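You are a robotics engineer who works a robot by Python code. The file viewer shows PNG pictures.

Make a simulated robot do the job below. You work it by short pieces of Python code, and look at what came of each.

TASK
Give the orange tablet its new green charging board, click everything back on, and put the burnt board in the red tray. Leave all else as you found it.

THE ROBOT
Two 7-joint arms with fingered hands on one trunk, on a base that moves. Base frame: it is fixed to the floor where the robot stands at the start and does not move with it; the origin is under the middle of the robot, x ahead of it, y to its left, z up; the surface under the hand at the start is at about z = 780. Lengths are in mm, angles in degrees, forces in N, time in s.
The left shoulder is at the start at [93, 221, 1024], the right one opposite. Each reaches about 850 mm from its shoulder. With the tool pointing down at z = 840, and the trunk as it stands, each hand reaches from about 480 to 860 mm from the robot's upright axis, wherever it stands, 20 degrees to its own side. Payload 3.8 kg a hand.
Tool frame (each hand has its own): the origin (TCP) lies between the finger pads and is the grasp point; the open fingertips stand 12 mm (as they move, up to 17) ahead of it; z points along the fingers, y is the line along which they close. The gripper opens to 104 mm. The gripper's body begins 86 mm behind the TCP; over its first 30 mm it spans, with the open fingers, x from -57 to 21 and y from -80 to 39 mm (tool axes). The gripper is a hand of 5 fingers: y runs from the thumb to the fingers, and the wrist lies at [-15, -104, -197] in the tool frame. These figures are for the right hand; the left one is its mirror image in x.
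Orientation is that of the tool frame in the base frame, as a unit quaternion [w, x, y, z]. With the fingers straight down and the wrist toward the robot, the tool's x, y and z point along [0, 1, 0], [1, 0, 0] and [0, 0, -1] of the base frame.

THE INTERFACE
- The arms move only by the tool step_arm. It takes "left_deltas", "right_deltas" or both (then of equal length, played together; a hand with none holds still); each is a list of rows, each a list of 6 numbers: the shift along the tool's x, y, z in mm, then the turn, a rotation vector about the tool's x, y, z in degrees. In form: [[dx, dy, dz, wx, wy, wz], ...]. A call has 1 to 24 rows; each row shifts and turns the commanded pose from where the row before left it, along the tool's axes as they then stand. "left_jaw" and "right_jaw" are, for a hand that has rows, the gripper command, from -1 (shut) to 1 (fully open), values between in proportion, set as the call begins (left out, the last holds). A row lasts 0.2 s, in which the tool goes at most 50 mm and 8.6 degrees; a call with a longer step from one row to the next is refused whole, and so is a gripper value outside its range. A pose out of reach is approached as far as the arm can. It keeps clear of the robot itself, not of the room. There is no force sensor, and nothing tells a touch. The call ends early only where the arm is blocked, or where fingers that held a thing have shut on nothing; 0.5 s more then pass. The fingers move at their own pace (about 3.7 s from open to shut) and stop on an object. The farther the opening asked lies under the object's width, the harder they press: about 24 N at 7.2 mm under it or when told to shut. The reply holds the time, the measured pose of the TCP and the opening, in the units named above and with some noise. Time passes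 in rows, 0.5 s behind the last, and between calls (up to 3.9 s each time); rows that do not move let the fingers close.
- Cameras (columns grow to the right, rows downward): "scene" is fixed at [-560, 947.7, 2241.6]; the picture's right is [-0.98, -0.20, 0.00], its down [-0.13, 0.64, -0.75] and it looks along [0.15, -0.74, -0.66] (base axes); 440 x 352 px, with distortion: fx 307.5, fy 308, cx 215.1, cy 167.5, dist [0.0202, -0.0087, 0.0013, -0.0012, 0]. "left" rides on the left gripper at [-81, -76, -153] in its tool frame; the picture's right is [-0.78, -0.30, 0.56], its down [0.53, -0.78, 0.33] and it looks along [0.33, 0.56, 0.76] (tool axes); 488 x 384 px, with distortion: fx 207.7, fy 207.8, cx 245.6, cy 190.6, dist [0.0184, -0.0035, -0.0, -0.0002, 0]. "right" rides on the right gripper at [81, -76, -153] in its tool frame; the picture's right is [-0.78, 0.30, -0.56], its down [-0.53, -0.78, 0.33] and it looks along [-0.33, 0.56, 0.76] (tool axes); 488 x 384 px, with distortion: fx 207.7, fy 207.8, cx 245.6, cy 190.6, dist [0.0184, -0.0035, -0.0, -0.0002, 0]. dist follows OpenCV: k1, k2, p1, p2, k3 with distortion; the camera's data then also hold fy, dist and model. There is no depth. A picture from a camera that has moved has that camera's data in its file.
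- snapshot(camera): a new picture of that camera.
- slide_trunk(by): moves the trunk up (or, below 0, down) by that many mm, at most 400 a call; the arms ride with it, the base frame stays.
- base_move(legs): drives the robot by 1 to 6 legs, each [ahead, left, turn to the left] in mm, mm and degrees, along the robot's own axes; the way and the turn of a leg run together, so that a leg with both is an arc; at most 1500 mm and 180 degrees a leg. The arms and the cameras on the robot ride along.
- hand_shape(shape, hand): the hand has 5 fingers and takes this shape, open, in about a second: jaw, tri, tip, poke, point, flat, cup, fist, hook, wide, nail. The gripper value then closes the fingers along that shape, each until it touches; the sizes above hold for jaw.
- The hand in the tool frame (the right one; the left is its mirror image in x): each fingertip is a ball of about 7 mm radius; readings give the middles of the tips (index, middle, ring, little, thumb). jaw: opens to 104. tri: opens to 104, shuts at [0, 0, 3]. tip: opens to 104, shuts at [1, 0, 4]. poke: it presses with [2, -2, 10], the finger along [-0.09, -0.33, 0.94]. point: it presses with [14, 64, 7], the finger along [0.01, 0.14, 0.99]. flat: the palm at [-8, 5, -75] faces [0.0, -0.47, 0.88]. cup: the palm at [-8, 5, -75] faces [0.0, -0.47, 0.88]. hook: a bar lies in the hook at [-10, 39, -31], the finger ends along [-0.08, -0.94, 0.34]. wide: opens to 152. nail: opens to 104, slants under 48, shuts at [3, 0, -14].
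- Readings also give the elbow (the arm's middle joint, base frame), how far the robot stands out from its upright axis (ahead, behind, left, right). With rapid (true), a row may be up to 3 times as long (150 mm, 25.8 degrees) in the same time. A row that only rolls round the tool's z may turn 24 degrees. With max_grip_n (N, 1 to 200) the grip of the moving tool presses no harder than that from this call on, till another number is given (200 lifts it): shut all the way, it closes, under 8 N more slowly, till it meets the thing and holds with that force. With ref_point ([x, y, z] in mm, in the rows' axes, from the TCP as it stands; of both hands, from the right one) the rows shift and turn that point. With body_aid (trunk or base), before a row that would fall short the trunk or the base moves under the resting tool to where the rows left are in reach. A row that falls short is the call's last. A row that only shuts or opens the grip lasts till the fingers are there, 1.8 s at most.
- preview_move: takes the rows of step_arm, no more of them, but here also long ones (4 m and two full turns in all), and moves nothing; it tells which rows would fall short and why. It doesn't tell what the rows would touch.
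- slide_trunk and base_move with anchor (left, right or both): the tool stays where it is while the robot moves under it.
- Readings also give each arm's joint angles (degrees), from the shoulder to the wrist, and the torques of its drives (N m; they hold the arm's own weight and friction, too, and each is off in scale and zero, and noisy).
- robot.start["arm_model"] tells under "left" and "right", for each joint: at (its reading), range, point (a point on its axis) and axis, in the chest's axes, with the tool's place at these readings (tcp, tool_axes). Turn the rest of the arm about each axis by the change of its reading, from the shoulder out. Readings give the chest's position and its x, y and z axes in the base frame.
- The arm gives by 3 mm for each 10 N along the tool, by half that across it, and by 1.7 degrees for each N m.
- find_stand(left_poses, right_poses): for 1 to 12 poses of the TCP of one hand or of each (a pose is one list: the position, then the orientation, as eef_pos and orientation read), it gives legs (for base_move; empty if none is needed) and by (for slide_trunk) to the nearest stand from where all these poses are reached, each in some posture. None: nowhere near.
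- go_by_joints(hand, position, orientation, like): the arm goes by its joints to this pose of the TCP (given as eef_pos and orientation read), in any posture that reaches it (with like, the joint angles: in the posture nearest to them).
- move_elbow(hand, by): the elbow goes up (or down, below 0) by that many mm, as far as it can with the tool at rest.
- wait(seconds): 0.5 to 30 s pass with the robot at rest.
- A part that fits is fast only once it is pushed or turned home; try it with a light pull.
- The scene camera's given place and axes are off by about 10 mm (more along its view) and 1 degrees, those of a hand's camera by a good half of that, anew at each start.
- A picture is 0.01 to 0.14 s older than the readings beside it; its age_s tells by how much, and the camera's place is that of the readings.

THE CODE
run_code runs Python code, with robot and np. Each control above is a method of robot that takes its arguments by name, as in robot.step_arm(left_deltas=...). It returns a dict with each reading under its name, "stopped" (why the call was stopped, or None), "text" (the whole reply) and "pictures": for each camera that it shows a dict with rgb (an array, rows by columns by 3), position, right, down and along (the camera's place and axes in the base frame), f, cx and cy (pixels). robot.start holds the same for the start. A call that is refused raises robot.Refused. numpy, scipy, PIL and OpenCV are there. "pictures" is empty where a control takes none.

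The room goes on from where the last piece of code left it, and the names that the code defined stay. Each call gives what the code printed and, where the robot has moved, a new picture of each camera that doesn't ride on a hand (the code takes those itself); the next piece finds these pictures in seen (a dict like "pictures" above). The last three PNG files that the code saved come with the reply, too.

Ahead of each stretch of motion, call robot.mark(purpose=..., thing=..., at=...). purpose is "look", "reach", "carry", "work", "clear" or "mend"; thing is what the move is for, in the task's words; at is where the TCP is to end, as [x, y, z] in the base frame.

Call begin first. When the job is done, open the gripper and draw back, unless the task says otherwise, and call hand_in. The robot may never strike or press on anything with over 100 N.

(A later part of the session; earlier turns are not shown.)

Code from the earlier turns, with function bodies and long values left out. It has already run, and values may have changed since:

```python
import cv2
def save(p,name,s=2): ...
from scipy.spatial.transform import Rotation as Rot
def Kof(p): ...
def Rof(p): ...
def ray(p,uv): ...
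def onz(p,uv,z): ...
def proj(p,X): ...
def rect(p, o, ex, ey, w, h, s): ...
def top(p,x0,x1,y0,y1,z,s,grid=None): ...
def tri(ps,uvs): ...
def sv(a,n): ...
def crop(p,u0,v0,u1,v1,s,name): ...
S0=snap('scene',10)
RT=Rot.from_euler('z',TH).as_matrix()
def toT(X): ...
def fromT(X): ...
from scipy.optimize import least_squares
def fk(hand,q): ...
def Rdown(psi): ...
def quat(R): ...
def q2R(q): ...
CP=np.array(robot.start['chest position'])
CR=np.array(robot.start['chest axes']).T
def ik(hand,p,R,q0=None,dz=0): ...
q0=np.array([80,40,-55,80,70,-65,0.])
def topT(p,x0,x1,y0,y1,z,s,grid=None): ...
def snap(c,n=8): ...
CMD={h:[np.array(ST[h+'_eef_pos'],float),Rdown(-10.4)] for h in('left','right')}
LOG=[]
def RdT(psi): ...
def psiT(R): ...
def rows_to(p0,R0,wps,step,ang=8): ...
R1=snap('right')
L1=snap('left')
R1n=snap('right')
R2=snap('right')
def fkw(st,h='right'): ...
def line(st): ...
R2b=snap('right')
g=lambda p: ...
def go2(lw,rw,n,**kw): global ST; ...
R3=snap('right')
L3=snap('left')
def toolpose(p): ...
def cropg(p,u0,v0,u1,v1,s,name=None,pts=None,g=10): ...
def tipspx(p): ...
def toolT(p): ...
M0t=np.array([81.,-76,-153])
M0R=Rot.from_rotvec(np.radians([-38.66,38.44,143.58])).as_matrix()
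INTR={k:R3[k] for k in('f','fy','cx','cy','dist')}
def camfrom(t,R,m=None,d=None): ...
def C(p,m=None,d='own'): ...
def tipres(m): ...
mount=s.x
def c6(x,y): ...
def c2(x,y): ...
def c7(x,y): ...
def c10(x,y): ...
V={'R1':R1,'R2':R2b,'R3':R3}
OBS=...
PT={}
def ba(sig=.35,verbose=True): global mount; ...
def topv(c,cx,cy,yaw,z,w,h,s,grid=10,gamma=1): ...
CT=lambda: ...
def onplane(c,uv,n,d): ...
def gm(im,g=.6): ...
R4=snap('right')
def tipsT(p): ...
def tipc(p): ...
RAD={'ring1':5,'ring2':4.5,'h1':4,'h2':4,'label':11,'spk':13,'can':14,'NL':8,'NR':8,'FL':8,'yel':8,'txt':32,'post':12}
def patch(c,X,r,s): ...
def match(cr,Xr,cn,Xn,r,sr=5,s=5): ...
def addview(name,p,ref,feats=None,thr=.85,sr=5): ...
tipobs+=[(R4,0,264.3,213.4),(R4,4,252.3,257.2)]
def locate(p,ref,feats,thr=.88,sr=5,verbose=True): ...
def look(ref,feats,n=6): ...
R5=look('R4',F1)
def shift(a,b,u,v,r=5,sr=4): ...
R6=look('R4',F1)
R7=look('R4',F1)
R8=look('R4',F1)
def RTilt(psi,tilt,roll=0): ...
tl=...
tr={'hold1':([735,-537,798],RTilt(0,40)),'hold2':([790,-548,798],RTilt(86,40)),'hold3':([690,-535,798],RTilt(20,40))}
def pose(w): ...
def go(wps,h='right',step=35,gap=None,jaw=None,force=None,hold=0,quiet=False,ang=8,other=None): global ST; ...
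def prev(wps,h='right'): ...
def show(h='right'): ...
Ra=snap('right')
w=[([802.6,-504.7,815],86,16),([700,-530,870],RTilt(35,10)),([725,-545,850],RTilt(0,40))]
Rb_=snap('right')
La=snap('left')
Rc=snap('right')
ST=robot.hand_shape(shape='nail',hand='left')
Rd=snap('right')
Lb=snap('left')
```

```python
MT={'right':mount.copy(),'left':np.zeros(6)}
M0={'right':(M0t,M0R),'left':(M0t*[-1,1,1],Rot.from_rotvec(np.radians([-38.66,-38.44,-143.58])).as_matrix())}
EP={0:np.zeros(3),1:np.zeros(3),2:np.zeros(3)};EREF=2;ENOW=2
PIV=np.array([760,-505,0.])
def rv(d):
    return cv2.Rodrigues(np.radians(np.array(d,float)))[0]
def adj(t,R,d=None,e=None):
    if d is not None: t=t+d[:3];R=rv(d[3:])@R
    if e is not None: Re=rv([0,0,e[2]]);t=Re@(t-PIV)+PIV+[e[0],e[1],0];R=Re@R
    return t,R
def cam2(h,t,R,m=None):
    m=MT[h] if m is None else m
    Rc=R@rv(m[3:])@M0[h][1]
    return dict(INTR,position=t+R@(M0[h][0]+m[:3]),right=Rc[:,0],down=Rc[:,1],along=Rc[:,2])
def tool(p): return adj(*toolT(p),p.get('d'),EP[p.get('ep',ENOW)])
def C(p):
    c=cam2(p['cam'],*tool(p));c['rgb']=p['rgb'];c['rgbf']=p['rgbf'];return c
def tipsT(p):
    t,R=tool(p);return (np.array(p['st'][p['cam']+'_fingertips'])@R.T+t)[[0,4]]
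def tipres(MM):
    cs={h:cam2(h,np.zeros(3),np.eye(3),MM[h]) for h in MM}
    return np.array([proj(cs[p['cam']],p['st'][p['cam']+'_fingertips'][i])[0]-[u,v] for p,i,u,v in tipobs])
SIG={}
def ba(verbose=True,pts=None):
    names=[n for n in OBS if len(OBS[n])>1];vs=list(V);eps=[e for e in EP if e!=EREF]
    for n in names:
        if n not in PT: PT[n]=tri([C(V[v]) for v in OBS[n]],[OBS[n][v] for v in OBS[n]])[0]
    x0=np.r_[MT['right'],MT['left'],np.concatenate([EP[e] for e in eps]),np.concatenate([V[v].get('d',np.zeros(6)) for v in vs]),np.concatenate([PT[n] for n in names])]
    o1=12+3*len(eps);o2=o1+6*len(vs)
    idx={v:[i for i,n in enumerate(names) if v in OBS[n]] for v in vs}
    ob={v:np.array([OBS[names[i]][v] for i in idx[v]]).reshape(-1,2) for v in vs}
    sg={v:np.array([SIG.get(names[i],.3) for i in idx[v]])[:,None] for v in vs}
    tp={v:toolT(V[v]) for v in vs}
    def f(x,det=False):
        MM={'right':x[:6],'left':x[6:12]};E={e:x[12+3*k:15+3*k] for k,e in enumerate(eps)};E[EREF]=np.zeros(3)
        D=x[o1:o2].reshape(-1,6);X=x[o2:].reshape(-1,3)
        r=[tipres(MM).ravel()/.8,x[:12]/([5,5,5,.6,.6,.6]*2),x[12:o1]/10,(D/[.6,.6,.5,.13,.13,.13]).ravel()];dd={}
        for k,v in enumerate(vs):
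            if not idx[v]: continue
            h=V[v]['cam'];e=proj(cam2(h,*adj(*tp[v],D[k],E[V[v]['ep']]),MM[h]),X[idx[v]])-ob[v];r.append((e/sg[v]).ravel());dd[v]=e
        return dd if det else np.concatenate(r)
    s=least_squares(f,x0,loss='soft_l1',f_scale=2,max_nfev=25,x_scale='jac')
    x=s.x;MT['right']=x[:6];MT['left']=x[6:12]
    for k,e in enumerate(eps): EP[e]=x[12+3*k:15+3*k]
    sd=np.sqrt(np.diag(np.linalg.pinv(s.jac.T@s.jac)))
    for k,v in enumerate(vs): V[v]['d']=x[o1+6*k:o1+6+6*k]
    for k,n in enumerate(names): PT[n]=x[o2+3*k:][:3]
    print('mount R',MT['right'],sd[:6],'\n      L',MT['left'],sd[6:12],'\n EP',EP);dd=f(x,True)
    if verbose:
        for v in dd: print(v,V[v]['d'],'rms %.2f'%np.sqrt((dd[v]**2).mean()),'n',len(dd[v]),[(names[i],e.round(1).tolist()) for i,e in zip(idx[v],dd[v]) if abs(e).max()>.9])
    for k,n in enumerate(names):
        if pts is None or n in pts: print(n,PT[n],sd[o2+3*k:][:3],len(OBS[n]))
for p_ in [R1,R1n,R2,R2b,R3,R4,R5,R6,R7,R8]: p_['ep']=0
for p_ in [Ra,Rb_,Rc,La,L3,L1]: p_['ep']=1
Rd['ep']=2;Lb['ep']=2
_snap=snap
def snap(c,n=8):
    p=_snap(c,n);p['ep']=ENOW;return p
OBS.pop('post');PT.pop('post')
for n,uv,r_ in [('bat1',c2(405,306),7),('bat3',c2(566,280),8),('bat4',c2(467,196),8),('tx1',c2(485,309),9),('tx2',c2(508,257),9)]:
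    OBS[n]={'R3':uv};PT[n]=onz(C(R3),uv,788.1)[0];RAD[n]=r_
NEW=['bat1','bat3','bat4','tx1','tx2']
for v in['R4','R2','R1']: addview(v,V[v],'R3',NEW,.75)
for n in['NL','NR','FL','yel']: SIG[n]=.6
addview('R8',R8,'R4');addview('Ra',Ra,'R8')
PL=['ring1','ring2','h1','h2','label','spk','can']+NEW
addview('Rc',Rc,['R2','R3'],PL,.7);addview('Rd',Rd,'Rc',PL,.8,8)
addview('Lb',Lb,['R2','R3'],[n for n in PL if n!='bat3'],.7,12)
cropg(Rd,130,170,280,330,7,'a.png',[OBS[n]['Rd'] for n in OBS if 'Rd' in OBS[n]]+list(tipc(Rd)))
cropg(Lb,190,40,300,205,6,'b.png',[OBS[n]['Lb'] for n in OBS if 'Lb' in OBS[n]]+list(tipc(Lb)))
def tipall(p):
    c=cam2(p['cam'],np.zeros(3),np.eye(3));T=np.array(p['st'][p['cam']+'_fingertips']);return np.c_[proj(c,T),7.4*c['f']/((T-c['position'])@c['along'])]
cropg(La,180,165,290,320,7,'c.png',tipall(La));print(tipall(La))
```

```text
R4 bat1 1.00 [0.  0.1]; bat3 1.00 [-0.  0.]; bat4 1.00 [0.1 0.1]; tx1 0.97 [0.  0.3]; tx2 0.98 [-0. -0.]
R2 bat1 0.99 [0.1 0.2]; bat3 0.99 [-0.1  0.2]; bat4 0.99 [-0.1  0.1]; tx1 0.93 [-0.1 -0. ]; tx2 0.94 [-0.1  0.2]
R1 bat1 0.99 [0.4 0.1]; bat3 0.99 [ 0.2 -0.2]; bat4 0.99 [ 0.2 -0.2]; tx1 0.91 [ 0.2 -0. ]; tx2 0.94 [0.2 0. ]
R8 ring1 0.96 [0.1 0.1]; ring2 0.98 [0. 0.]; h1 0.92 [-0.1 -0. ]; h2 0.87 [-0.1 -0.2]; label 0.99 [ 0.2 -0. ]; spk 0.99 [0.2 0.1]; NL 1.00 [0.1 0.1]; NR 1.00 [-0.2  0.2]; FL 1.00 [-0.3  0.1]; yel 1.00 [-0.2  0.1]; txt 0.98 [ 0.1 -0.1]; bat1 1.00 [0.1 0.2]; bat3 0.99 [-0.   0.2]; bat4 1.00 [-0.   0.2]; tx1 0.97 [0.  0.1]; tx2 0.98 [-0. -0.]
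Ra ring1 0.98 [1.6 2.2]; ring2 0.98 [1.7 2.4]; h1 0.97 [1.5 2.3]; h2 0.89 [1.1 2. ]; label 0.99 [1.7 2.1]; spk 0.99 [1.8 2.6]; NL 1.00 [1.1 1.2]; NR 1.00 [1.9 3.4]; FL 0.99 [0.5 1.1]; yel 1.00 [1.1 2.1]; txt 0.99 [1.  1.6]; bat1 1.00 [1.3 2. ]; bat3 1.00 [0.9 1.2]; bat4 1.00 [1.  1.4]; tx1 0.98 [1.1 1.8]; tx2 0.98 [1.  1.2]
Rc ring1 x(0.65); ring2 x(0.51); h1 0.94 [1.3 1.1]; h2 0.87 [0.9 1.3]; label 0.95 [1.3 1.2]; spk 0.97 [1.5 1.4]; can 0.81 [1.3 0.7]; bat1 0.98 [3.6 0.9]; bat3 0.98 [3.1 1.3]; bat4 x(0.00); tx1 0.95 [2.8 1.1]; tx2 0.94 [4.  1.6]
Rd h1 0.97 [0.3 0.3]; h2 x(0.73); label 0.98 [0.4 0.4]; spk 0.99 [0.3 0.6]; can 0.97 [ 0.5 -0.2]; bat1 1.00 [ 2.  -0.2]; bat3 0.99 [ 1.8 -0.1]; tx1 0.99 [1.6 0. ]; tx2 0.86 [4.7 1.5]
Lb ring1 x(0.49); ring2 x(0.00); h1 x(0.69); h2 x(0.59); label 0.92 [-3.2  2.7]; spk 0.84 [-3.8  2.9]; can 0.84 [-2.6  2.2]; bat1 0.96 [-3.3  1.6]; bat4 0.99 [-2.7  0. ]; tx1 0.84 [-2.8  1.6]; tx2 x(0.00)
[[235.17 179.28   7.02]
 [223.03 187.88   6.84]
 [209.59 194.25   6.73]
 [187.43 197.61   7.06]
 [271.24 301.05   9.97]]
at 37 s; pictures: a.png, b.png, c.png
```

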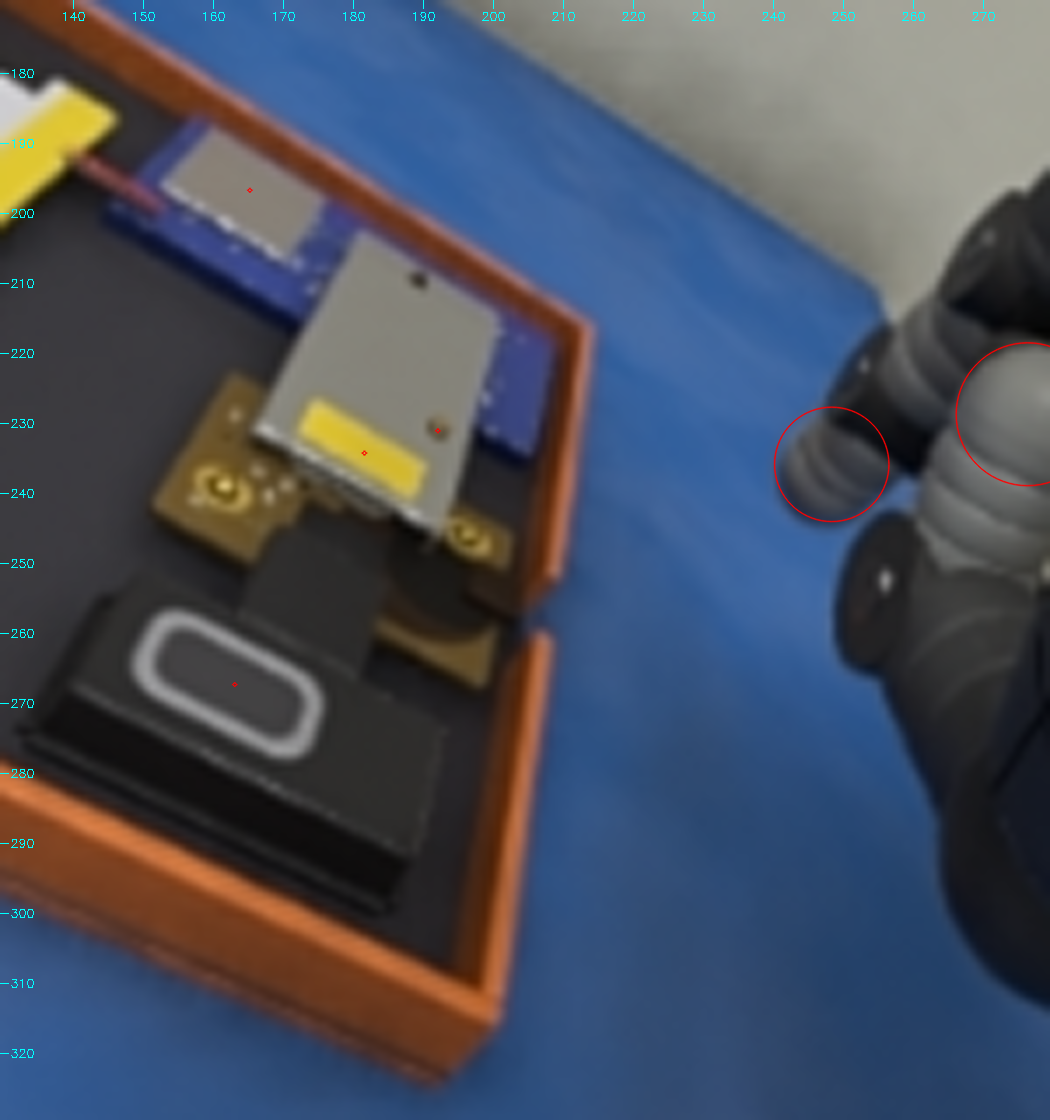

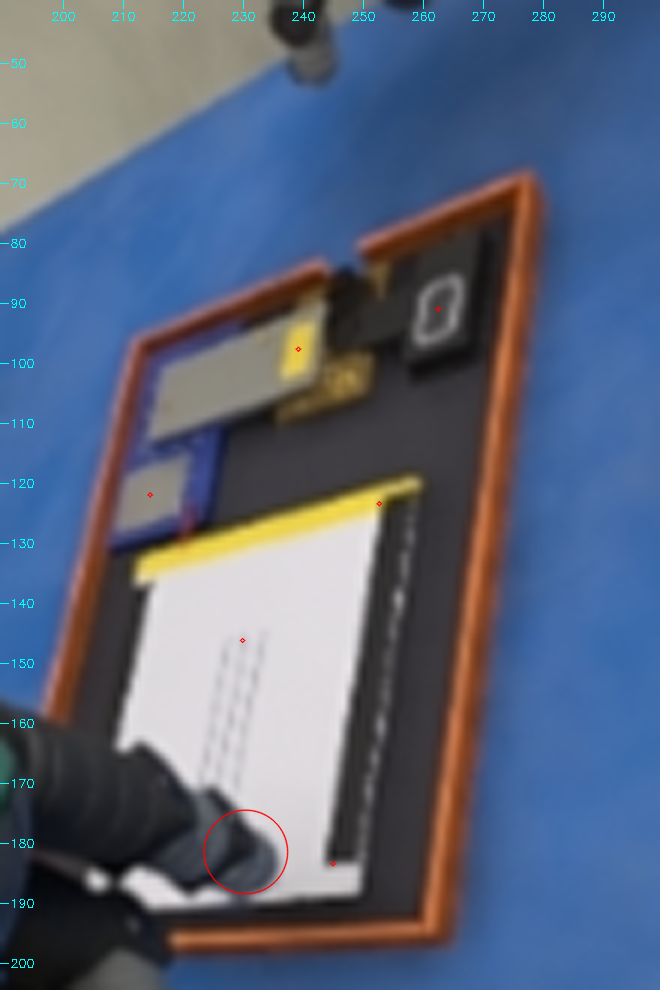

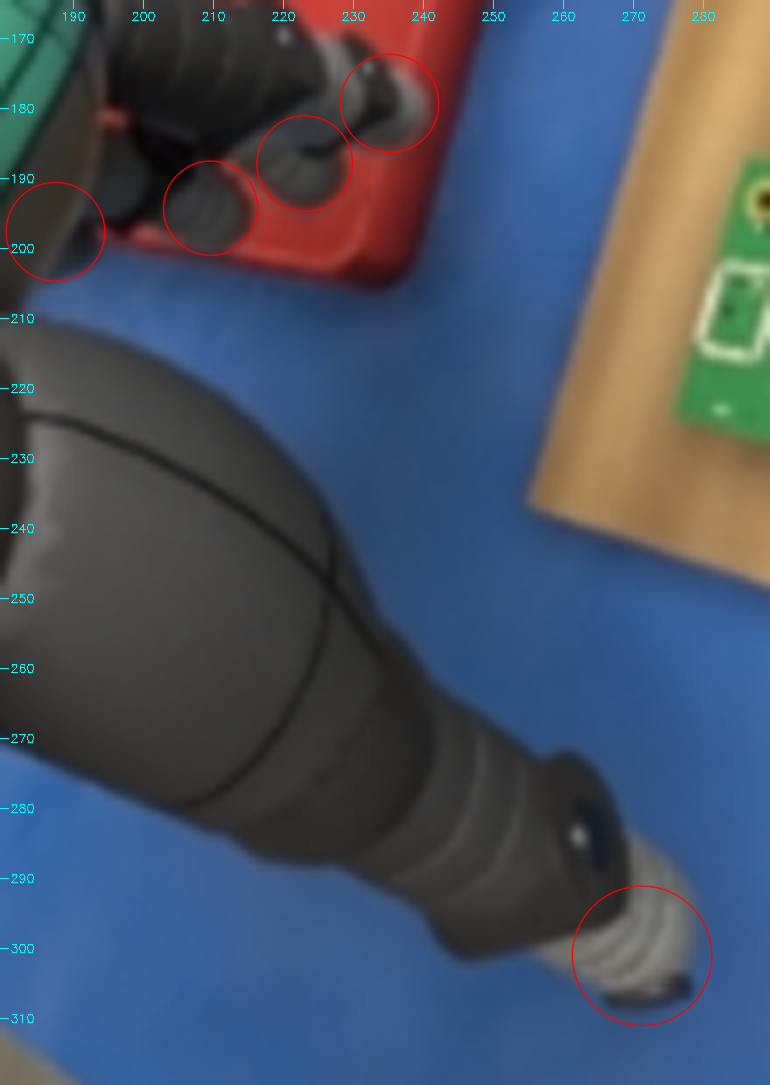

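```python
tipobs+=[(La,0,234,179),(La,1,222.3,187.7),(La,2,208.8,194),(La,4,269.5,296.5),(Lb,0,229.5,182.7),(Rd,0,248.5,236.8)]
OBS['tx2'].pop('Rd')
V.update(L3=L3,La=La,L1=L1)
OBS.update({'n2':{'L3':(291.1,98.3),'La':c2(579,387),'L1':c2(468,600)},'n1':{'L3':(309.9,111.4),'La':c2(591,447),'L1':c2(441,630)},
're1':{'L3':(291.4,84.4),'La':c2(600,346)},'re2':{'L3':(301.9,78.6),'La':c2(622,348)},
'p1':{'L3':(275.7,152.4),'La':c2(512,473)},'p2':{'L3':(354,119.6),'La':c2(655,520),'L1':c2(426,677)},'p3':{'L3':(312.9,8.6),'La':c2(736,161),'L1':c2(666,674)},'p4':{'L3':(259.6,46.7),'La':c2(595,187),'L1':c2(633,534)}})
RAD.update(n1=5,n2=5,re1=5,re2=5,p1=10,p2=10,p3=10,p4=10)
for n in['re1','re2','p1','p2','p3','p4']: SIG[n]=.5
OBS['ring1']['Rd']=(161.8,239.3);OBS['ring2']['Rd']=(196.3,246.0);OBS['h2']['Rd']=(189.3,209.6)
OBS['NL']['Lb']=(262.3,196.3);OBS['NR']['Lb']=(277.8,67.8);OBS['NR']['Rd']=(200.8,315.5);OBS['NL']['L1']=c2(829,351);OBS['FL']['L1']=c2(752,201)
import time;t0=time.time();ba();print(time.time()-t0)
sv(np.hstack([topv(C(p_),760,-505,-4,PT['NR'][2],100,170,5) for p_ in (R4,Rd)]),'a.png')
```

```text
mount R [ 6.57  2.69  0.36 -0.29  0.41 -0.2 ] [0.58 0.41 0.62 0.11 0.11 0.14] 
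      L [-1.02 -3.74 -5.6   0.37 -0.48  0.55] [1.   0.72 1.06 0.18 0.19 0.13] 
 EP {0: array([ 1.47, -1.15,  0.05]), 1: array([0.08, 0.63, 0.03]), 2: array([0., 0., 0.])}
R1 [-0.26  0.14 -0.03 -0.   -0.02  0.03] rms 0.21 n 17 []
R2 [ 0.14  0.24 -0.05 -0.01  0.    0.06] rms 0.27 n 16 []
R3 [ 0.19 -0.37 -0.42  0.03 -0.01 -0.06] rms 0.11 n 17 []
R4 [-0.18  0.75  0.58  0.07 -0.01 -0.05] rms 0.09 n 16 []
R1n [ 0.1  -0.13  0.21  0.02 -0.07 -0.02] rms 0.24 n 11 []
R2a [-0.56 -0.69 -0.06 -0.07  0.1   0.1 ] rms 0.36 n 11 []
R8 [ 0.57  0.07 -0.43 -0.06  0.02 -0.08] rms 0.10 n 16 []
Ra [-0.5  -0.48  0.01  0.01 -0.02  0.01] rms 0.10 n 16 []
Rc [ 0.31  0.75  0.18  0.02 -0.02  0.05] rms 0.10 n 9 []
Rd [ 0.32  0.14 -0.01 -0.05  0.06 -0.01] rms 0.17 n 11 []
Lb [-0.33 -0.14 -0.1   0.03  0.   -0.09] rms 0.25 n 8 []
L3 [-0.25  0.14 -0.06  0.    0.02  0.01] rms 0.14 n 8 []
La [ 0.58 -0.1  -0.01  0.02 -0.06  0.05] rms 0.19 n 8 []
L1 [-0.12 -0.23  0.23 -0.07 -0.02 -0.04] rms 0.52 n 7 [('n2', [0.3, 1.1]), ('n1', [-0.3, -1.1])]
ring1 [ 754.01 -487.01  786.54] [0.87 0.68 0.7 ] 8
ring2 [ 770.72 -525.76  786.5 ] [0.93 0.69 0.75] 9
h1 [ 785.25 -514.76  791.57] [0.93 0.68 0.69] 10
h2 [ 828.14 -505.08  791.54] [0.99 0.7  0.73] 10
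label [ 770.06 -503.49  791.46] [0.9  0.67 0.66] 11
spk [ 717.34 -496.13  790.05] [0.85 0.69 0.65] 11
can [ 832.54 -470.52  787.99] [1.02 0.69 0.75] 6
NL [ 704.47 -292.    789.79] [0.9  0.76 0.89] 10
NR [ 687.99 -535.34  790.06] [0.89 0.76 0.77] 10
FL [ 869.78 -303.1   790.47] [1.2  1.07 0.98] 9
yel [ 721.86 -437.21  787.17] [0.84 0.84 0.96] 8
txt [ 781.65 -372.33  787.61] [0.87 0.76 0.79] 8
bat1 [ 734.35 -432.61  787.77] [0.82 0.64 0.68] 9
bat3 [ 837.01 -321.59  787.89] [1.03 0.8  0.84] 8
bat4 [ 737.51 -317.02  788.05] [0.86 0.66 0.79] 7
tx1 [ 780.82 -398.49  787.52] [0.86 0.65 0.71] 9
tx2 [ 783.21 -342.96  788.01] [0.9  0.72 0.78] 7
n2 [576.65  67.58 794.98] [1.99 1.24 1.08] 3
n1 [558.62 105.46 795.04] [2.12 1.28 1.12] 3
re1 [571.53  34.62 788.13] [1.97 1.64 1.66] 2
re2 [555.66  35.71 788.38] [1.95 1.63 1.62] 2
p1 [618.14 132.92 782.67] [2.33 1.34 1.76] 2
p2 [517.83 137.67 783.75] [2.26 1.44 1.33] 3
p3 [ 507.45 -101.13  786.23] [1.56 1.49 1.28] 3
p4 [ 607.28 -106.13  785.4 ] [1.53 1.27 1.31] 3
2.7413852214813232
at 37 s; pictures: a.png
```

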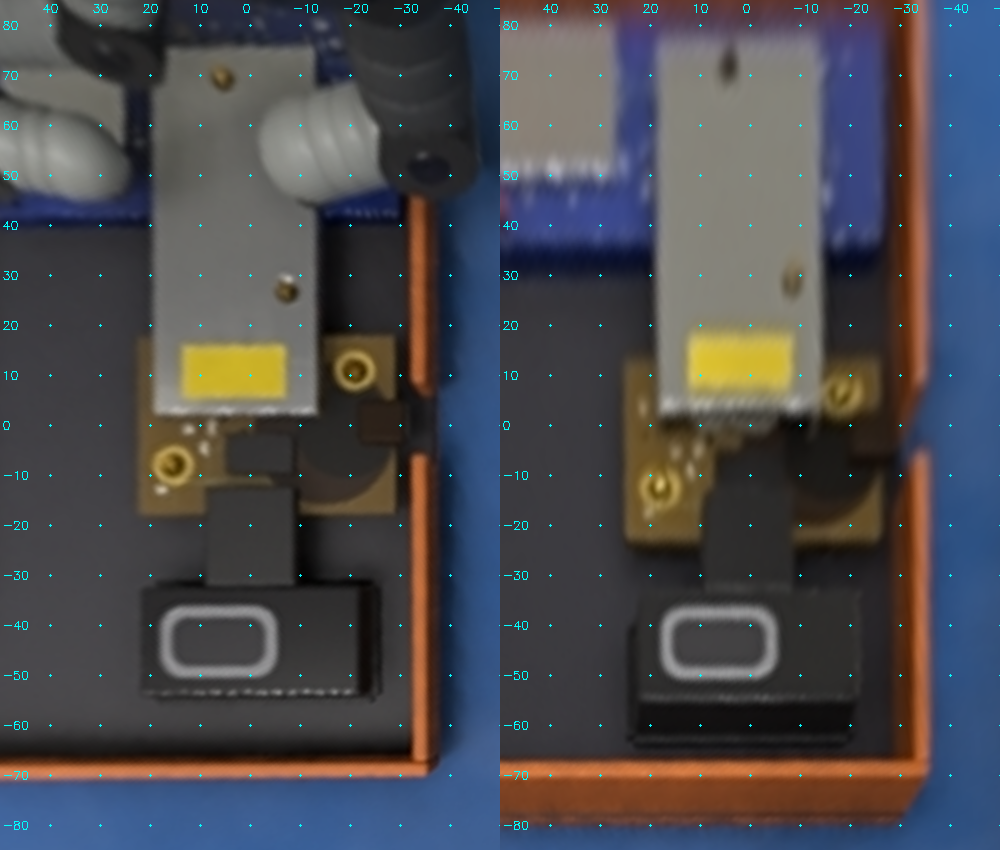

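```python
TO=np.array([760,-505,0.]);TY=-4.0
def loc2T(x,y,z): return TO+rv([0,0,TY])@np.array([x,y,z],float)
def T2loc(X): return (np.array(X)-TO)@rv([0,0,TY])
CMD['right']=[np.array(ST['right_eef_pos'],float),RT@RTilt(0,40)]
CMD['left']=[np.array(ST['left_eef_pos'],float),RdT(-62)]
RH=RTilt(0,40);PK=np.array([2,1.2,2.9])
hold=loc2T(-18,-34,797.2)-RH@PK;print(hold)
prev([([785,-470,845],-90),([795,-505,800],-94),([795,-505,783],-94)],'left')
robot.mark(purpose='reach',thing='cover plate',at=list(fromT([797,-505,783])))
go([([785,-470,845],-90)],'left',step=30,gap=42,other=(hold+[0,0,6],RH))
Re=snap('right');Lc=snap('left')
addview('Re',Re,'Rd',PL,.8);addview('Lc',Lc,['R3'],PL+['NL','NR','FL','yel'],.75)
save(Re,'a.png');save(Lc,'b.png')
print(T2loc(tipsT(Re)),T2loc(tipsT(Lc)),toT(ST['right_elbow']))
```

```text
[ 736.89 -539.66  798.65]
every row is in reach
NOTE ["left joints allow a turn about the tool's z of: [30.0, -180.0]", "right joints allow a turn about the tool's z of: [30.0, -310.0]"]
t 41.7 left pos [ 787.59 -470.19  844.7 ] cmd [ 785. -470.  845.] rot err [ 0.36  0.05 -0.13] gap 41.7 tips [-1.2, 27.5, -12.5] [-0.6, -29.0, -14.9]
   q [91.2, 16.6, -58.6, 65.6, 91.4, -81.8, -47.0] tau [17.06, -0.71, 7.34, 3.15, 0.62, 0.64, -0.16]
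t 41.7 right pos [ 737.42 -539.57  803.1 ] cmd [ 736.89 -539.66  804.65] rot err [ 0.06 -0.27  0.06] gap 0.0 tips [2.0, 1.2, 2.9] [6.1, -3.6, -41.1]
   q [18.2, 12.4, -30.2, 128.3, -31.7, -58.5, 37.7] tau [5.99, -0.79, 0.92, 7.98, -0.34, 0.73, -0.02]
Re ring1 0.84 [ 0.3 -1.1]; ring2 x(0.68); h1 0.93 [-0. -1.]; h2 0.90 [ 0.  -1.3]; label 0.96 [ 0.  -0.9]; spk 0.96 [-0.3 -1.1]; can 0.90 [-0.2 -0.9]; bat1 1.00 [-0.2 -1.5]; bat3 0.98 [-0.3 -1.2]; tx1 0.96 [-0.1 -1.3]
Lc ring1 0.89 [-0.8  0.6]; ring2 x(0.47); h1 0.91 [-0.3  0.5]; h2 0.88 [-0.3  0.6]; label 0.95 [-0.9  0.4]; spk 0.95 [-1.3  0.6]; can x(0.65); bat1 0.99 [-1.7 -0. ]; bat3 x(0.00); bat4 x(0.00); tx1 0.96 [-1.7 -1.5]; tx2 x(0.00); NL x(0.00); NR 0.80 [-1.5  0.9]; FL x(0.00); yel 0.95 [-2.2 -0.6]
[[-17.47 -33.89 801.64]
 [-49.6  -31.82 832.28]] [[ 25.87   9.05 857.03]
 [ 22.4   65.43 859.78]] [ 293.79 -728.09  738.6 ]
at 42 s; pictures: scene, a.png, b.png
```

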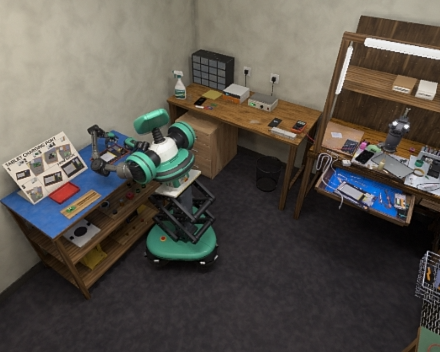

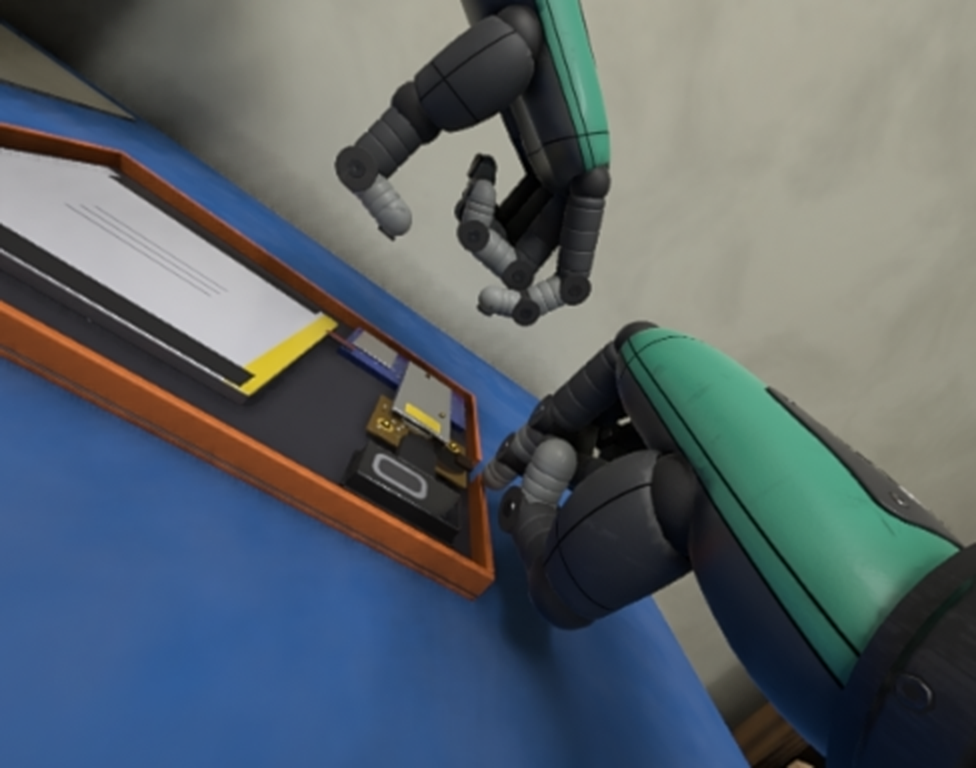

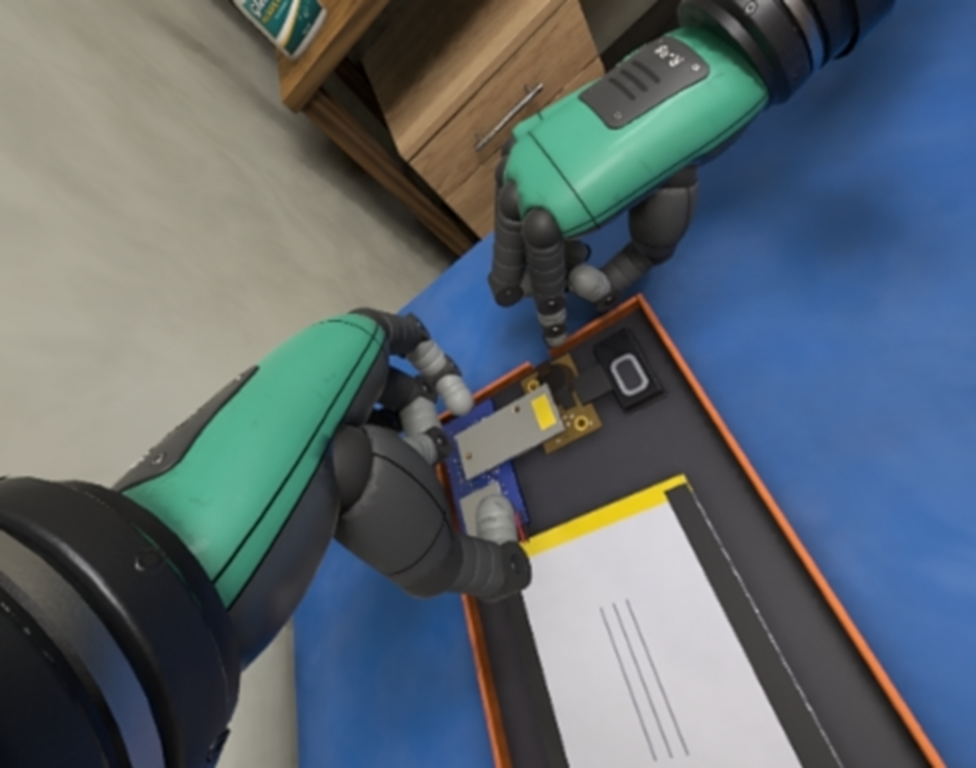

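```python
OBS['NR'].pop('Lc');OBS['yel'].pop('Lc')
ba(False,['label','spk','ring1','ring2'])
def side(c,x,y0,z0,w,h,s,g=5,gamma=.7,fr=None):
    fr=fr or loc2T
    o=fr(x,y0+w/2,z0+h/2);ex=fr(0,-1,0)-fr(0,0,0)
    im=gm(rect(c,o,ex,[0,0,-1],w,h,s),gamma).copy()
    if g:
        for z in np.arange(np.ceil((z0-h/2)/g)*g,z0+h/2,g):
            v=int(round((z0+h/2-z)*s));cv2.putText(im,'%d'%z,(2,v+4),0,.4,(0,255,255),1)
            for y in np.arange(np.ceil((y0-w/2)/g)*g,y0+w/2,g):
                u=int(round((y0+w/2-y)*s));cv2.circle(im,(u,v),1,(0,255,255),-1);cv2.putText(im,'%d'%y,(u-8,12),0,.4,(0,255,255),1)
    return im
def side_t(pr,pl,x,y0,z0,w,h,s,**k):
    im=side(C(pr),x,y0,z0,w,h,s,**k)
    for T in tipsT(pl):
        n=loc2T(1,0,0)-loc2T(0,0,0);q=T2loc(onplane(C(pr),proj(C(pr),T),n,n@loc2T(x,0,0))[0])
        cv2.circle(im,(int((y0+w/2-q[1])*s),int((z0+h/2-q[2])*s)),3,(255,0,0),-1)
    return im
T=T2loc(tipsT(Lc));print(T,T2loc(tipsT(Re)))
sv(side_t(Re,Lc,T[:,0].mean(),37,865,120,50,11),'a.png')
cropg(Lc,200,150,300,290,8,'b.png',list(tipc(Lc))+list(proj(C(Lc),tipsT(Re))))
```

```text
mount R [ 6.46  2.8   0.72 -0.28  0.38 -0.21] [0.52 0.39 0.58 0.1  0.1  0.12] 
      L [-2.35 -3.95 -7.24  0.5  -0.39  0.46] [0.87 0.73 0.84 0.17 0.18 0.12] 
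 EP {0: array([ 1.74, -0.95,  0.06]), 1: array([0.35, 0.91, 0.04]), 2: array([0., 0., 0.])}
ring1 [ 754.25 -486.97  786.65] [0.64 0.5  0.6 ] 10
ring2 [ 770.97 -525.63  786.61] [0.69 0.53 0.69] 9
label [ 770.3  -503.42  791.56] [0.65 0.51 0.58] 13
spk [ 717.68 -496.07  790.06] [0.61 0.52 0.57] 13
[[ 25.37   9.28 857.33]
 [ 21.93  65.67 860.07]] [[-17.45 -34.31 801.04]
 [-49.56 -32.22 831.71]]
at 42 s; pictures: a.png, b.png
```

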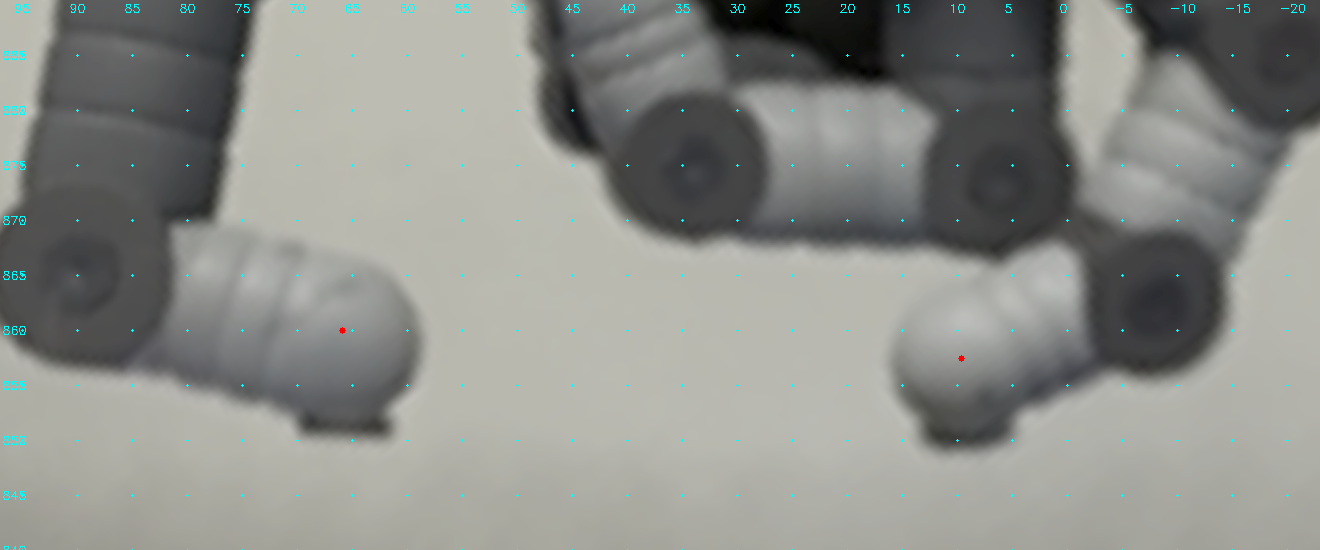

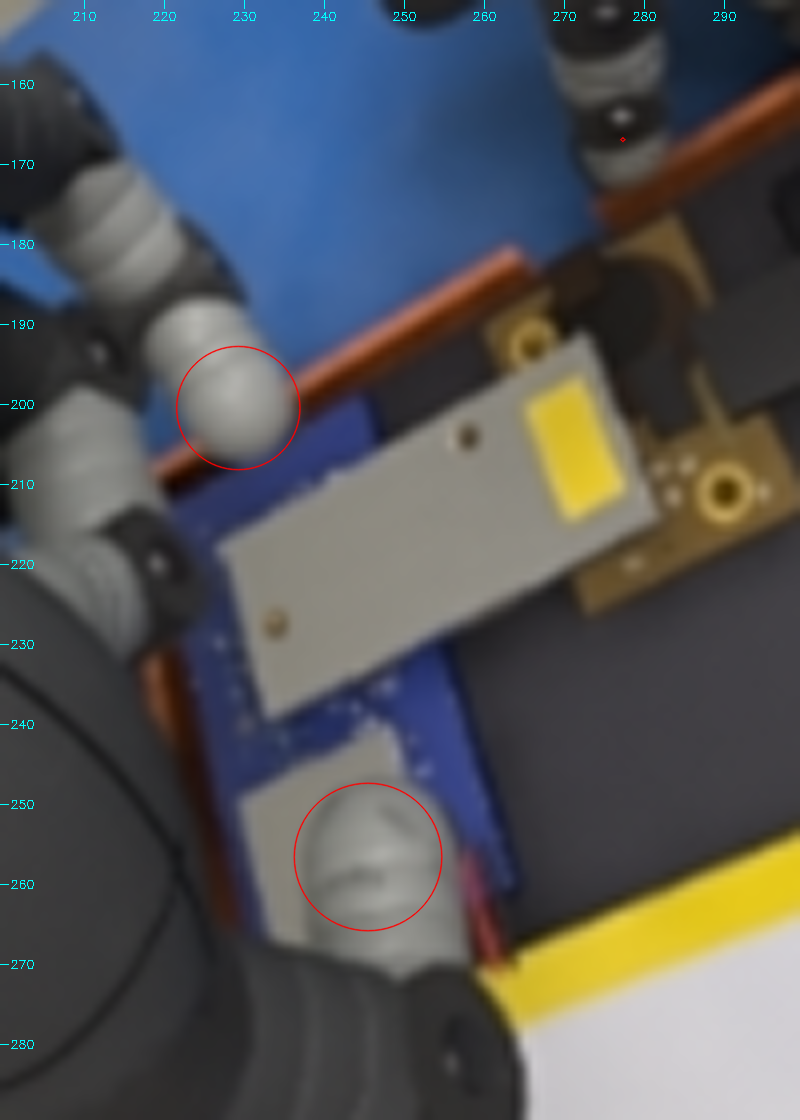

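```python
tipobs+=[(Lc,0,229.7,200),(Lc,4,246.8,257.5)]
ba(False,['label'])
OFF=np.array([1.5,0,0.])
def LT(x,y,z): return loc2T(x,y,z)-OFF
def locate(p,ref,feats,thr=.88,sr=5,verbose=True):
    p.pop('d',None);X=[];U=[];nm=[];h=p['cam']
    for n in feats:
        rf=[r for r in ([ref] if isinstance(ref,str) else ref) if r in OBS[n]]
        if not rf: continue
        cr=C(V[rf[0]]);uv,q=match(cr,PT[n],C(p),PT[n],RAD[n],sr)
        if q>thr: X.append(PT[n]);U.append(uv);nm.append(n)
    if not nm: print('no features');return
    X=np.array(X);U=np.array(U);tp=toolT(p)
    s=least_squares(lambda d:np.r_[(proj(cam2(h,*adj(*tp,d,EP[p['ep']])),X)-U).ravel()/.15,d/[.7,.7,.5,.17,.17,.17]],np.zeros(6),loss='soft_l1')
    p['d']=s.x;t,R=tool(p)
    if verbose: print(h,'loc',nm,'rms %.2f'%(np.sqrt((s.fun[:-6]**2).mean())*.15),'d',s.x,'\n    tcp',T2loc(t),'tcp-cmd',t-toT(CMD[h][0]),'rot',np.degrees(Rot.from_matrix(R@(RT.T@CMD[h][1]).T).as_rotvec()),'tips',T2loc(tipsT(p)).ravel())
def look(h,ref,feats,n=8,**k):
    p=snap(h,n);locate(p,ref,feats,**k);return p
_go=go
def go(*a,**k):
    import io,contextlib
    b=io.StringIO()
    with contextlib.redirect_stdout(b): r=_go(*a,**k)
    print(''.join(l+'\n' for l in b.getvalue().splitlines() if not (l.startswith('NOTE') and l.count('joints allow')==l.count('", "')+1 and l.count("', '")==0)),end='');return r
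go([(LT(43.5,1.6,815),-94,20),(LT(43.5,1.6,792),-94,8)],'left',gap=41,other=([hold[0],hold[1]+.3,796.6],RH))
Rf=snap('right');Ld=snap('left')
addview('Rf',Rf,'Re',[n for n in PL if n not in('can','h2')],.8);addview('Ld',Ld,['Lc'],[n for n in PL if n!='can'],.8)
ba(False,['label','h1','h2']);print(Rf['d'],Ld['d'])
T=T2loc(tipsT(Ld));print(T,T2loc(tipsT(Rf)),T2loc([PT[n] for n in('label','h1','h2','ring1','ring2','spk')]))
sv(side_t(Rf,Ld,T[:,0].mean(),0,800,110,50,11),'a.png')
cropg(Ld,190,130,350,290,6,'b.png',list(tipc(Ld))+list(proj(C(Ld),tipsT(Rf))))
```

```text
mount R [ 6.42  2.83  0.81 -0.28  0.38 -0.21] [0.52 0.39 0.57 0.1  0.1  0.12] 
      L [-1.95 -3.63 -7.35  0.54 -0.43  0.48] [0.81 0.63 0.81 0.16 0.18 0.11] 
 EP {0: array([ 1.81, -1.04,  0.05]), 1: array([0.41, 0.82, 0.04]), 2: array([0., 0., 0.])}
label [ 770.4  -503.51  791.51] [0.65 0.5  0.58] 13
t 43.4 left pos [ 801.66 -507.56  792.1 ] cmd [ 802.01 -506.44  792.  ] rot err [ 0.39  0.14 -0.01] gap 41.5 tips [-1.2, 27.5, -12.5] [-0.8, -28.6, -15.0]
   q [90.6, 6.8, -61.6, 50.3, 91.1, -78.3, -57.9] tau [17.74, -0.94, 6.34, 3.81, 0.56, 0.49, -0.03]
t 43.4 right pos [ 736.96 -540.3   800.3 ] cmd [ 736.89 -539.36  796.6 ] rot err [-0.03 -0.33  0.03] gap 0.0 tips [2.0, 1.2, 2.9] [6.1, -3.6, -41.1]
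   q [17.8, 12.3, -30.3, 127.9, -32.4, -57.6, 38.3] tau [4.06, -0.62, 0.84, 5.3, -0.09, 0.15, -0.02]
Rf ring1 0.96 [ 2.2 -0.1]; h1 0.81 [1.4 0.4]; label 0.96 [1.9 0.2]; spk 0.96 [ 2.2 -0.1]; bat1 1.00 [ 2.5 -0.2]; bat3 0.99 [ 1.3 -0.1]; tx1 0.95 [ 1.6 -0.3]
Ld ring1 0.93 [ 0.9 -0.9]; h1 0.84 [ 0.7 -0.3]; h2 x(0.76); label 0.94 [ 0.3 -1.5]; spk 0.98 [ 0.9 -1.8]; bat1 0.99 [ 1.4 -1.1]; tx1 0.96 [ 0.6 -1.5]
mount R [ 6.71  2.83  0.55 -0.26  0.36 -0.16] [0.5  0.38 0.56 0.1  0.1  0.12] 
      L [-1.92 -3.71 -7.44  0.53 -0.44  0.51] [0.75 0.59 0.66 0.14 0.17 0.11] 
 EP {0: array([ 1.41, -1.07,  0.02]), 1: array([0.15, 0.66, 0.02]), 2: array([0., 0., 0.])}
h1 [ 785.03 -514.76  791.77] [0.58 0.45 0.54] 14
h2 [ 827.83 -505.15  791.89] [0.65 0.46 0.59] 12
label [ 769.7  -503.68  792.01] [0.56 0.45 0.53] 15
[ 0.15  0.95 -0.85 -0.05 -0.05 -0.04] [ 0.47  0.17 -0.05  0.01 -0.03  0.02]
[[ 40.97 -27.03 804.35]
 [ 41.33  29.05 807.25]] [[-17.78 -33.7  798.  ]
 [-49.99 -31.54 828.56]] [[  9.59   2.   792.01]
 [ 25.65  -7.99 791.77]
 [ 67.68   4.58 791.89]
 [ -7.49  17.36 787.08]
 [ 11.82 -20.03 786.98]
 [-43.36   5.77 790.54]]
at 43 s; pictures: scene, a.png, b.png
```

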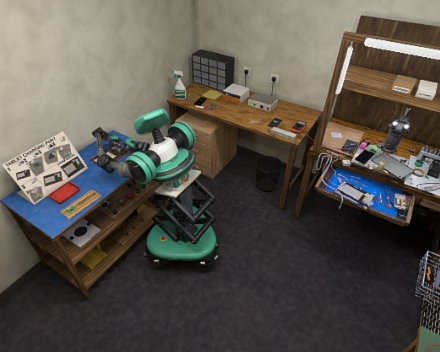

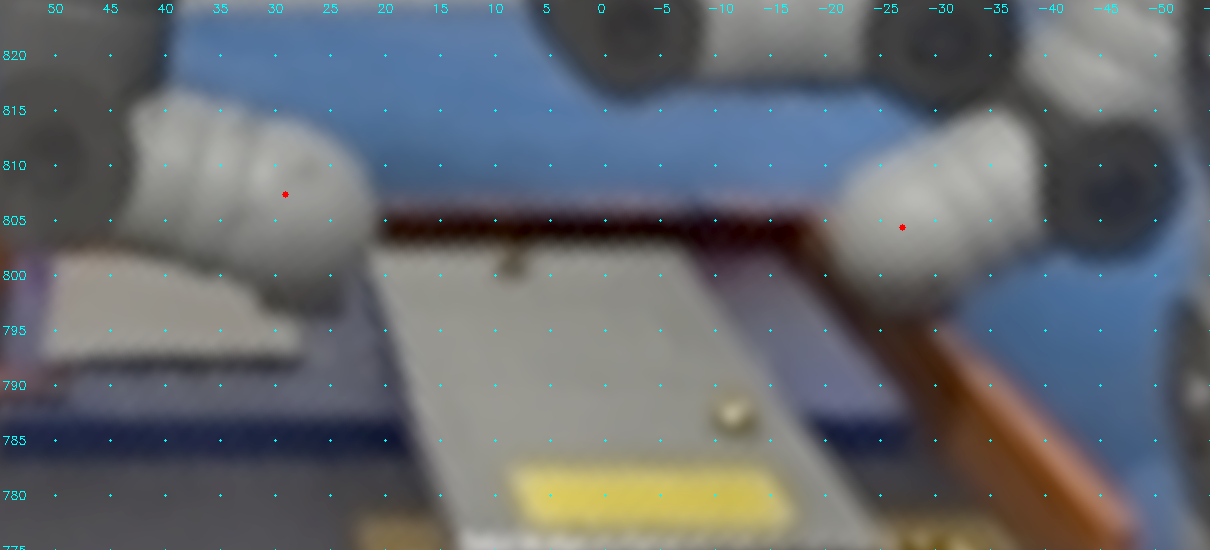

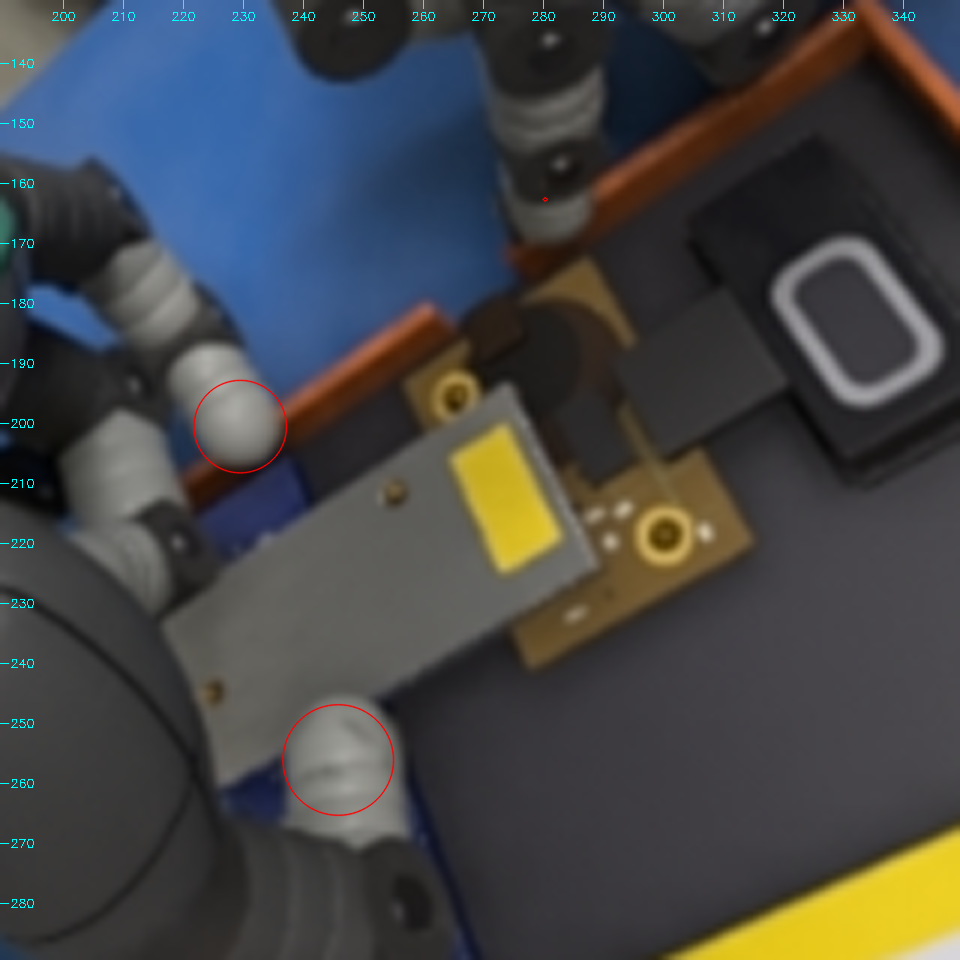

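```python
OFF=np.array([0.2,-0.8,0.])
RHOLD=np.array([hold[0],hold[1]+.3,795.0])
go([(LT(42.5,1.8,783.2),-94)],'left',step=3,other=(RHOLD,RH))
robot.mark(purpose='work',thing='cover plate',at=list(fromT(LT(42.5,1.8,783.2))))
go([(LT(42.5,1.8,783.2),-94)],'left',jaw=-1,force=14)
FR=['ring1','spk','bat1','bat3','tx1'];FL_=['ring1','ring2','spk','bat1','tx1']
def both(name=None,x=None,y0=0,z0=800,fr=None,fl=None):
    pr=look('right',REFR,fr or FR,verbose=False);pl=look('left',REFL,fl or FL_)
    T=T2loc(tipsT(pl))
    a=side_t(pr,pl,T[:,0].mean() if x is None else x,y0,z0,96,56,10)
    b=cropg(pl,190,150,350,290,6)
    sv(np.vstack([a,b]),name or 'a.png');return pr,pl
REFR=['Rf'];REFL=['Ld']
Rg,Le=both()
```

```text
t 44.6 left pos [ 800.68 -506.77  784.1 ] cmd [ 802.32 -505.37  783.2 ] rot err [ 0.28  0.17 -0.04] gap 40.5 tips [-1.7, 27.0, -14.2] [-0.8, -28.6, -15.0]
   q [89.6, 7.2, -61.6, 50.8, 90.8, -77.7, -58.3] tau [16.63, -1.15, 5.35, 3.6, 0.33, 0.4, -0.07]
t 44.6 right pos [ 737.19 -540.32  799.9 ] cmd [ 736.89 -539.36  795.  ] rot err [-0.18 -0.13  0.04] gap 0.0 tips [1.9, -0.3, 2.8] [6.0, -3.9, -40.7]
   q [17.6, 12.4, -30.2, 127.8, -32.5, -57.2, 38.5] tau [2.83, -0.1, 0.32, 3.66, 0.26, -0.44, -0.19]
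t 46.3 left pos [ 800.83 -507.14  784.4 ] cmd [ 802.32 -505.37  783.2 ] rot err [ 0.39  0.14 -0.01] gap 25.1 tips [-1.7, 19.7, -12.8] [-2.3, -22.2, -14.1]
   q [89.8, 7.1, -61.7, 50.6, 90.8, -77.7, -58.3] tau [17.25, -1.3, 5.53, 3.11, 0.48, -0.1, -0.06]
left loc ['ring1', 'spk', 'bat1', 'tx1'] rms 0.43 d [ 0.3   1.91  0.77  0.31 -0.02  0.39] 
    tcp [ 41.04   2.64 785.17] tcp-cmd [-1.19  0.14  1.97] rot [ 0.69 -0.19  0.4 ] tips [ 39.45 -17.22 797.72  38.55  24.65 799.53]
at 46 s; pictures: scene, a.png
```

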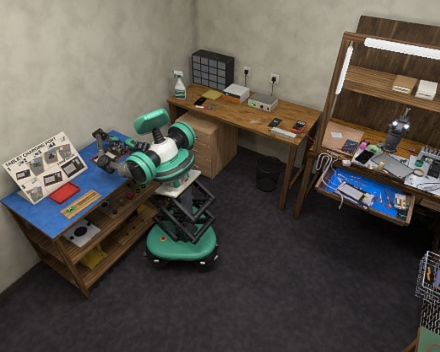

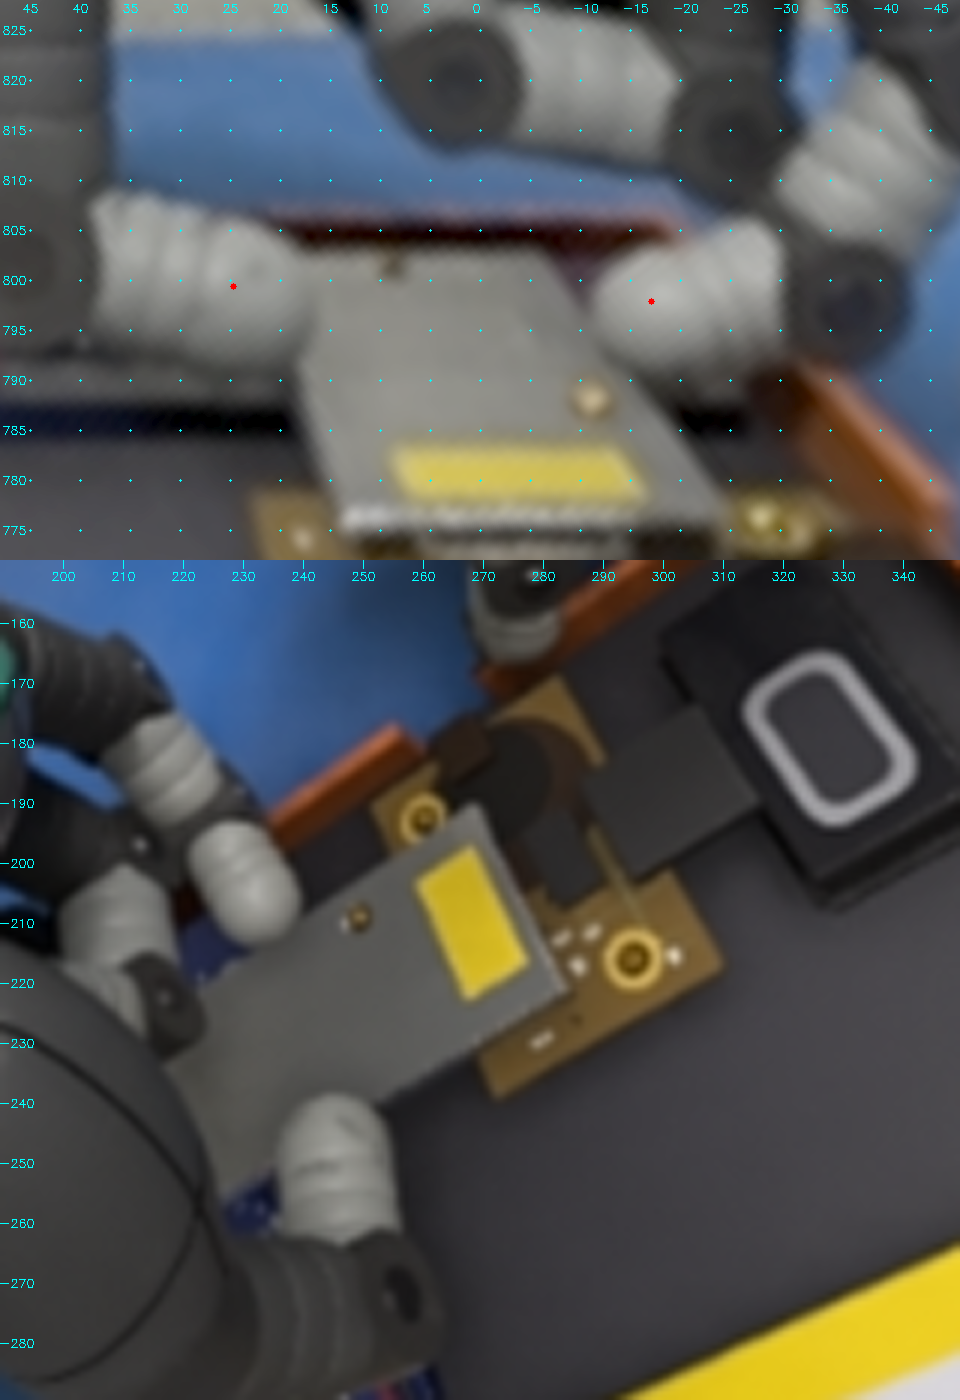

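```python
robot.mark(purpose='work',thing='cover plate',at=list(fromT(LT(42,1.5,796))))
go([(LT(42,1.5,796),-94)],'left',step=2)
Rh,Lf=both()
```

```text
t 48.1 left pos [ 801.91 -507.12  795.  ] cmd [ 801.8  -505.63  796.  ] rot err [ 0.39  0.14 -0.04] gap 24.1 tips [-2.1, 18.8, -12.5] [-2.1, -23.0, -15.0]
   q [90.6, 7.4, -61.1, 51.4, 90.9, -78.8, -57.2] tau [18.42, -2.14, 6.32, 3.3, 0.64, 0.4, -0.11]
left loc ['ring1', 'spk', 'bat1', 'tx1'] rms 0.04 d [-2.26  1.17  1.52  0.06  0.04 -0.29] 
    tcp [ 39.62   1.81 796.52] tcp-cmd [-2.15 -0.32  0.52] rot [ 0.44 -0.14 -0.25] tips [ 37.42 -17.07 808.87  37.6   24.71 811.69]
at 48 s; pictures: scene, a.png
```

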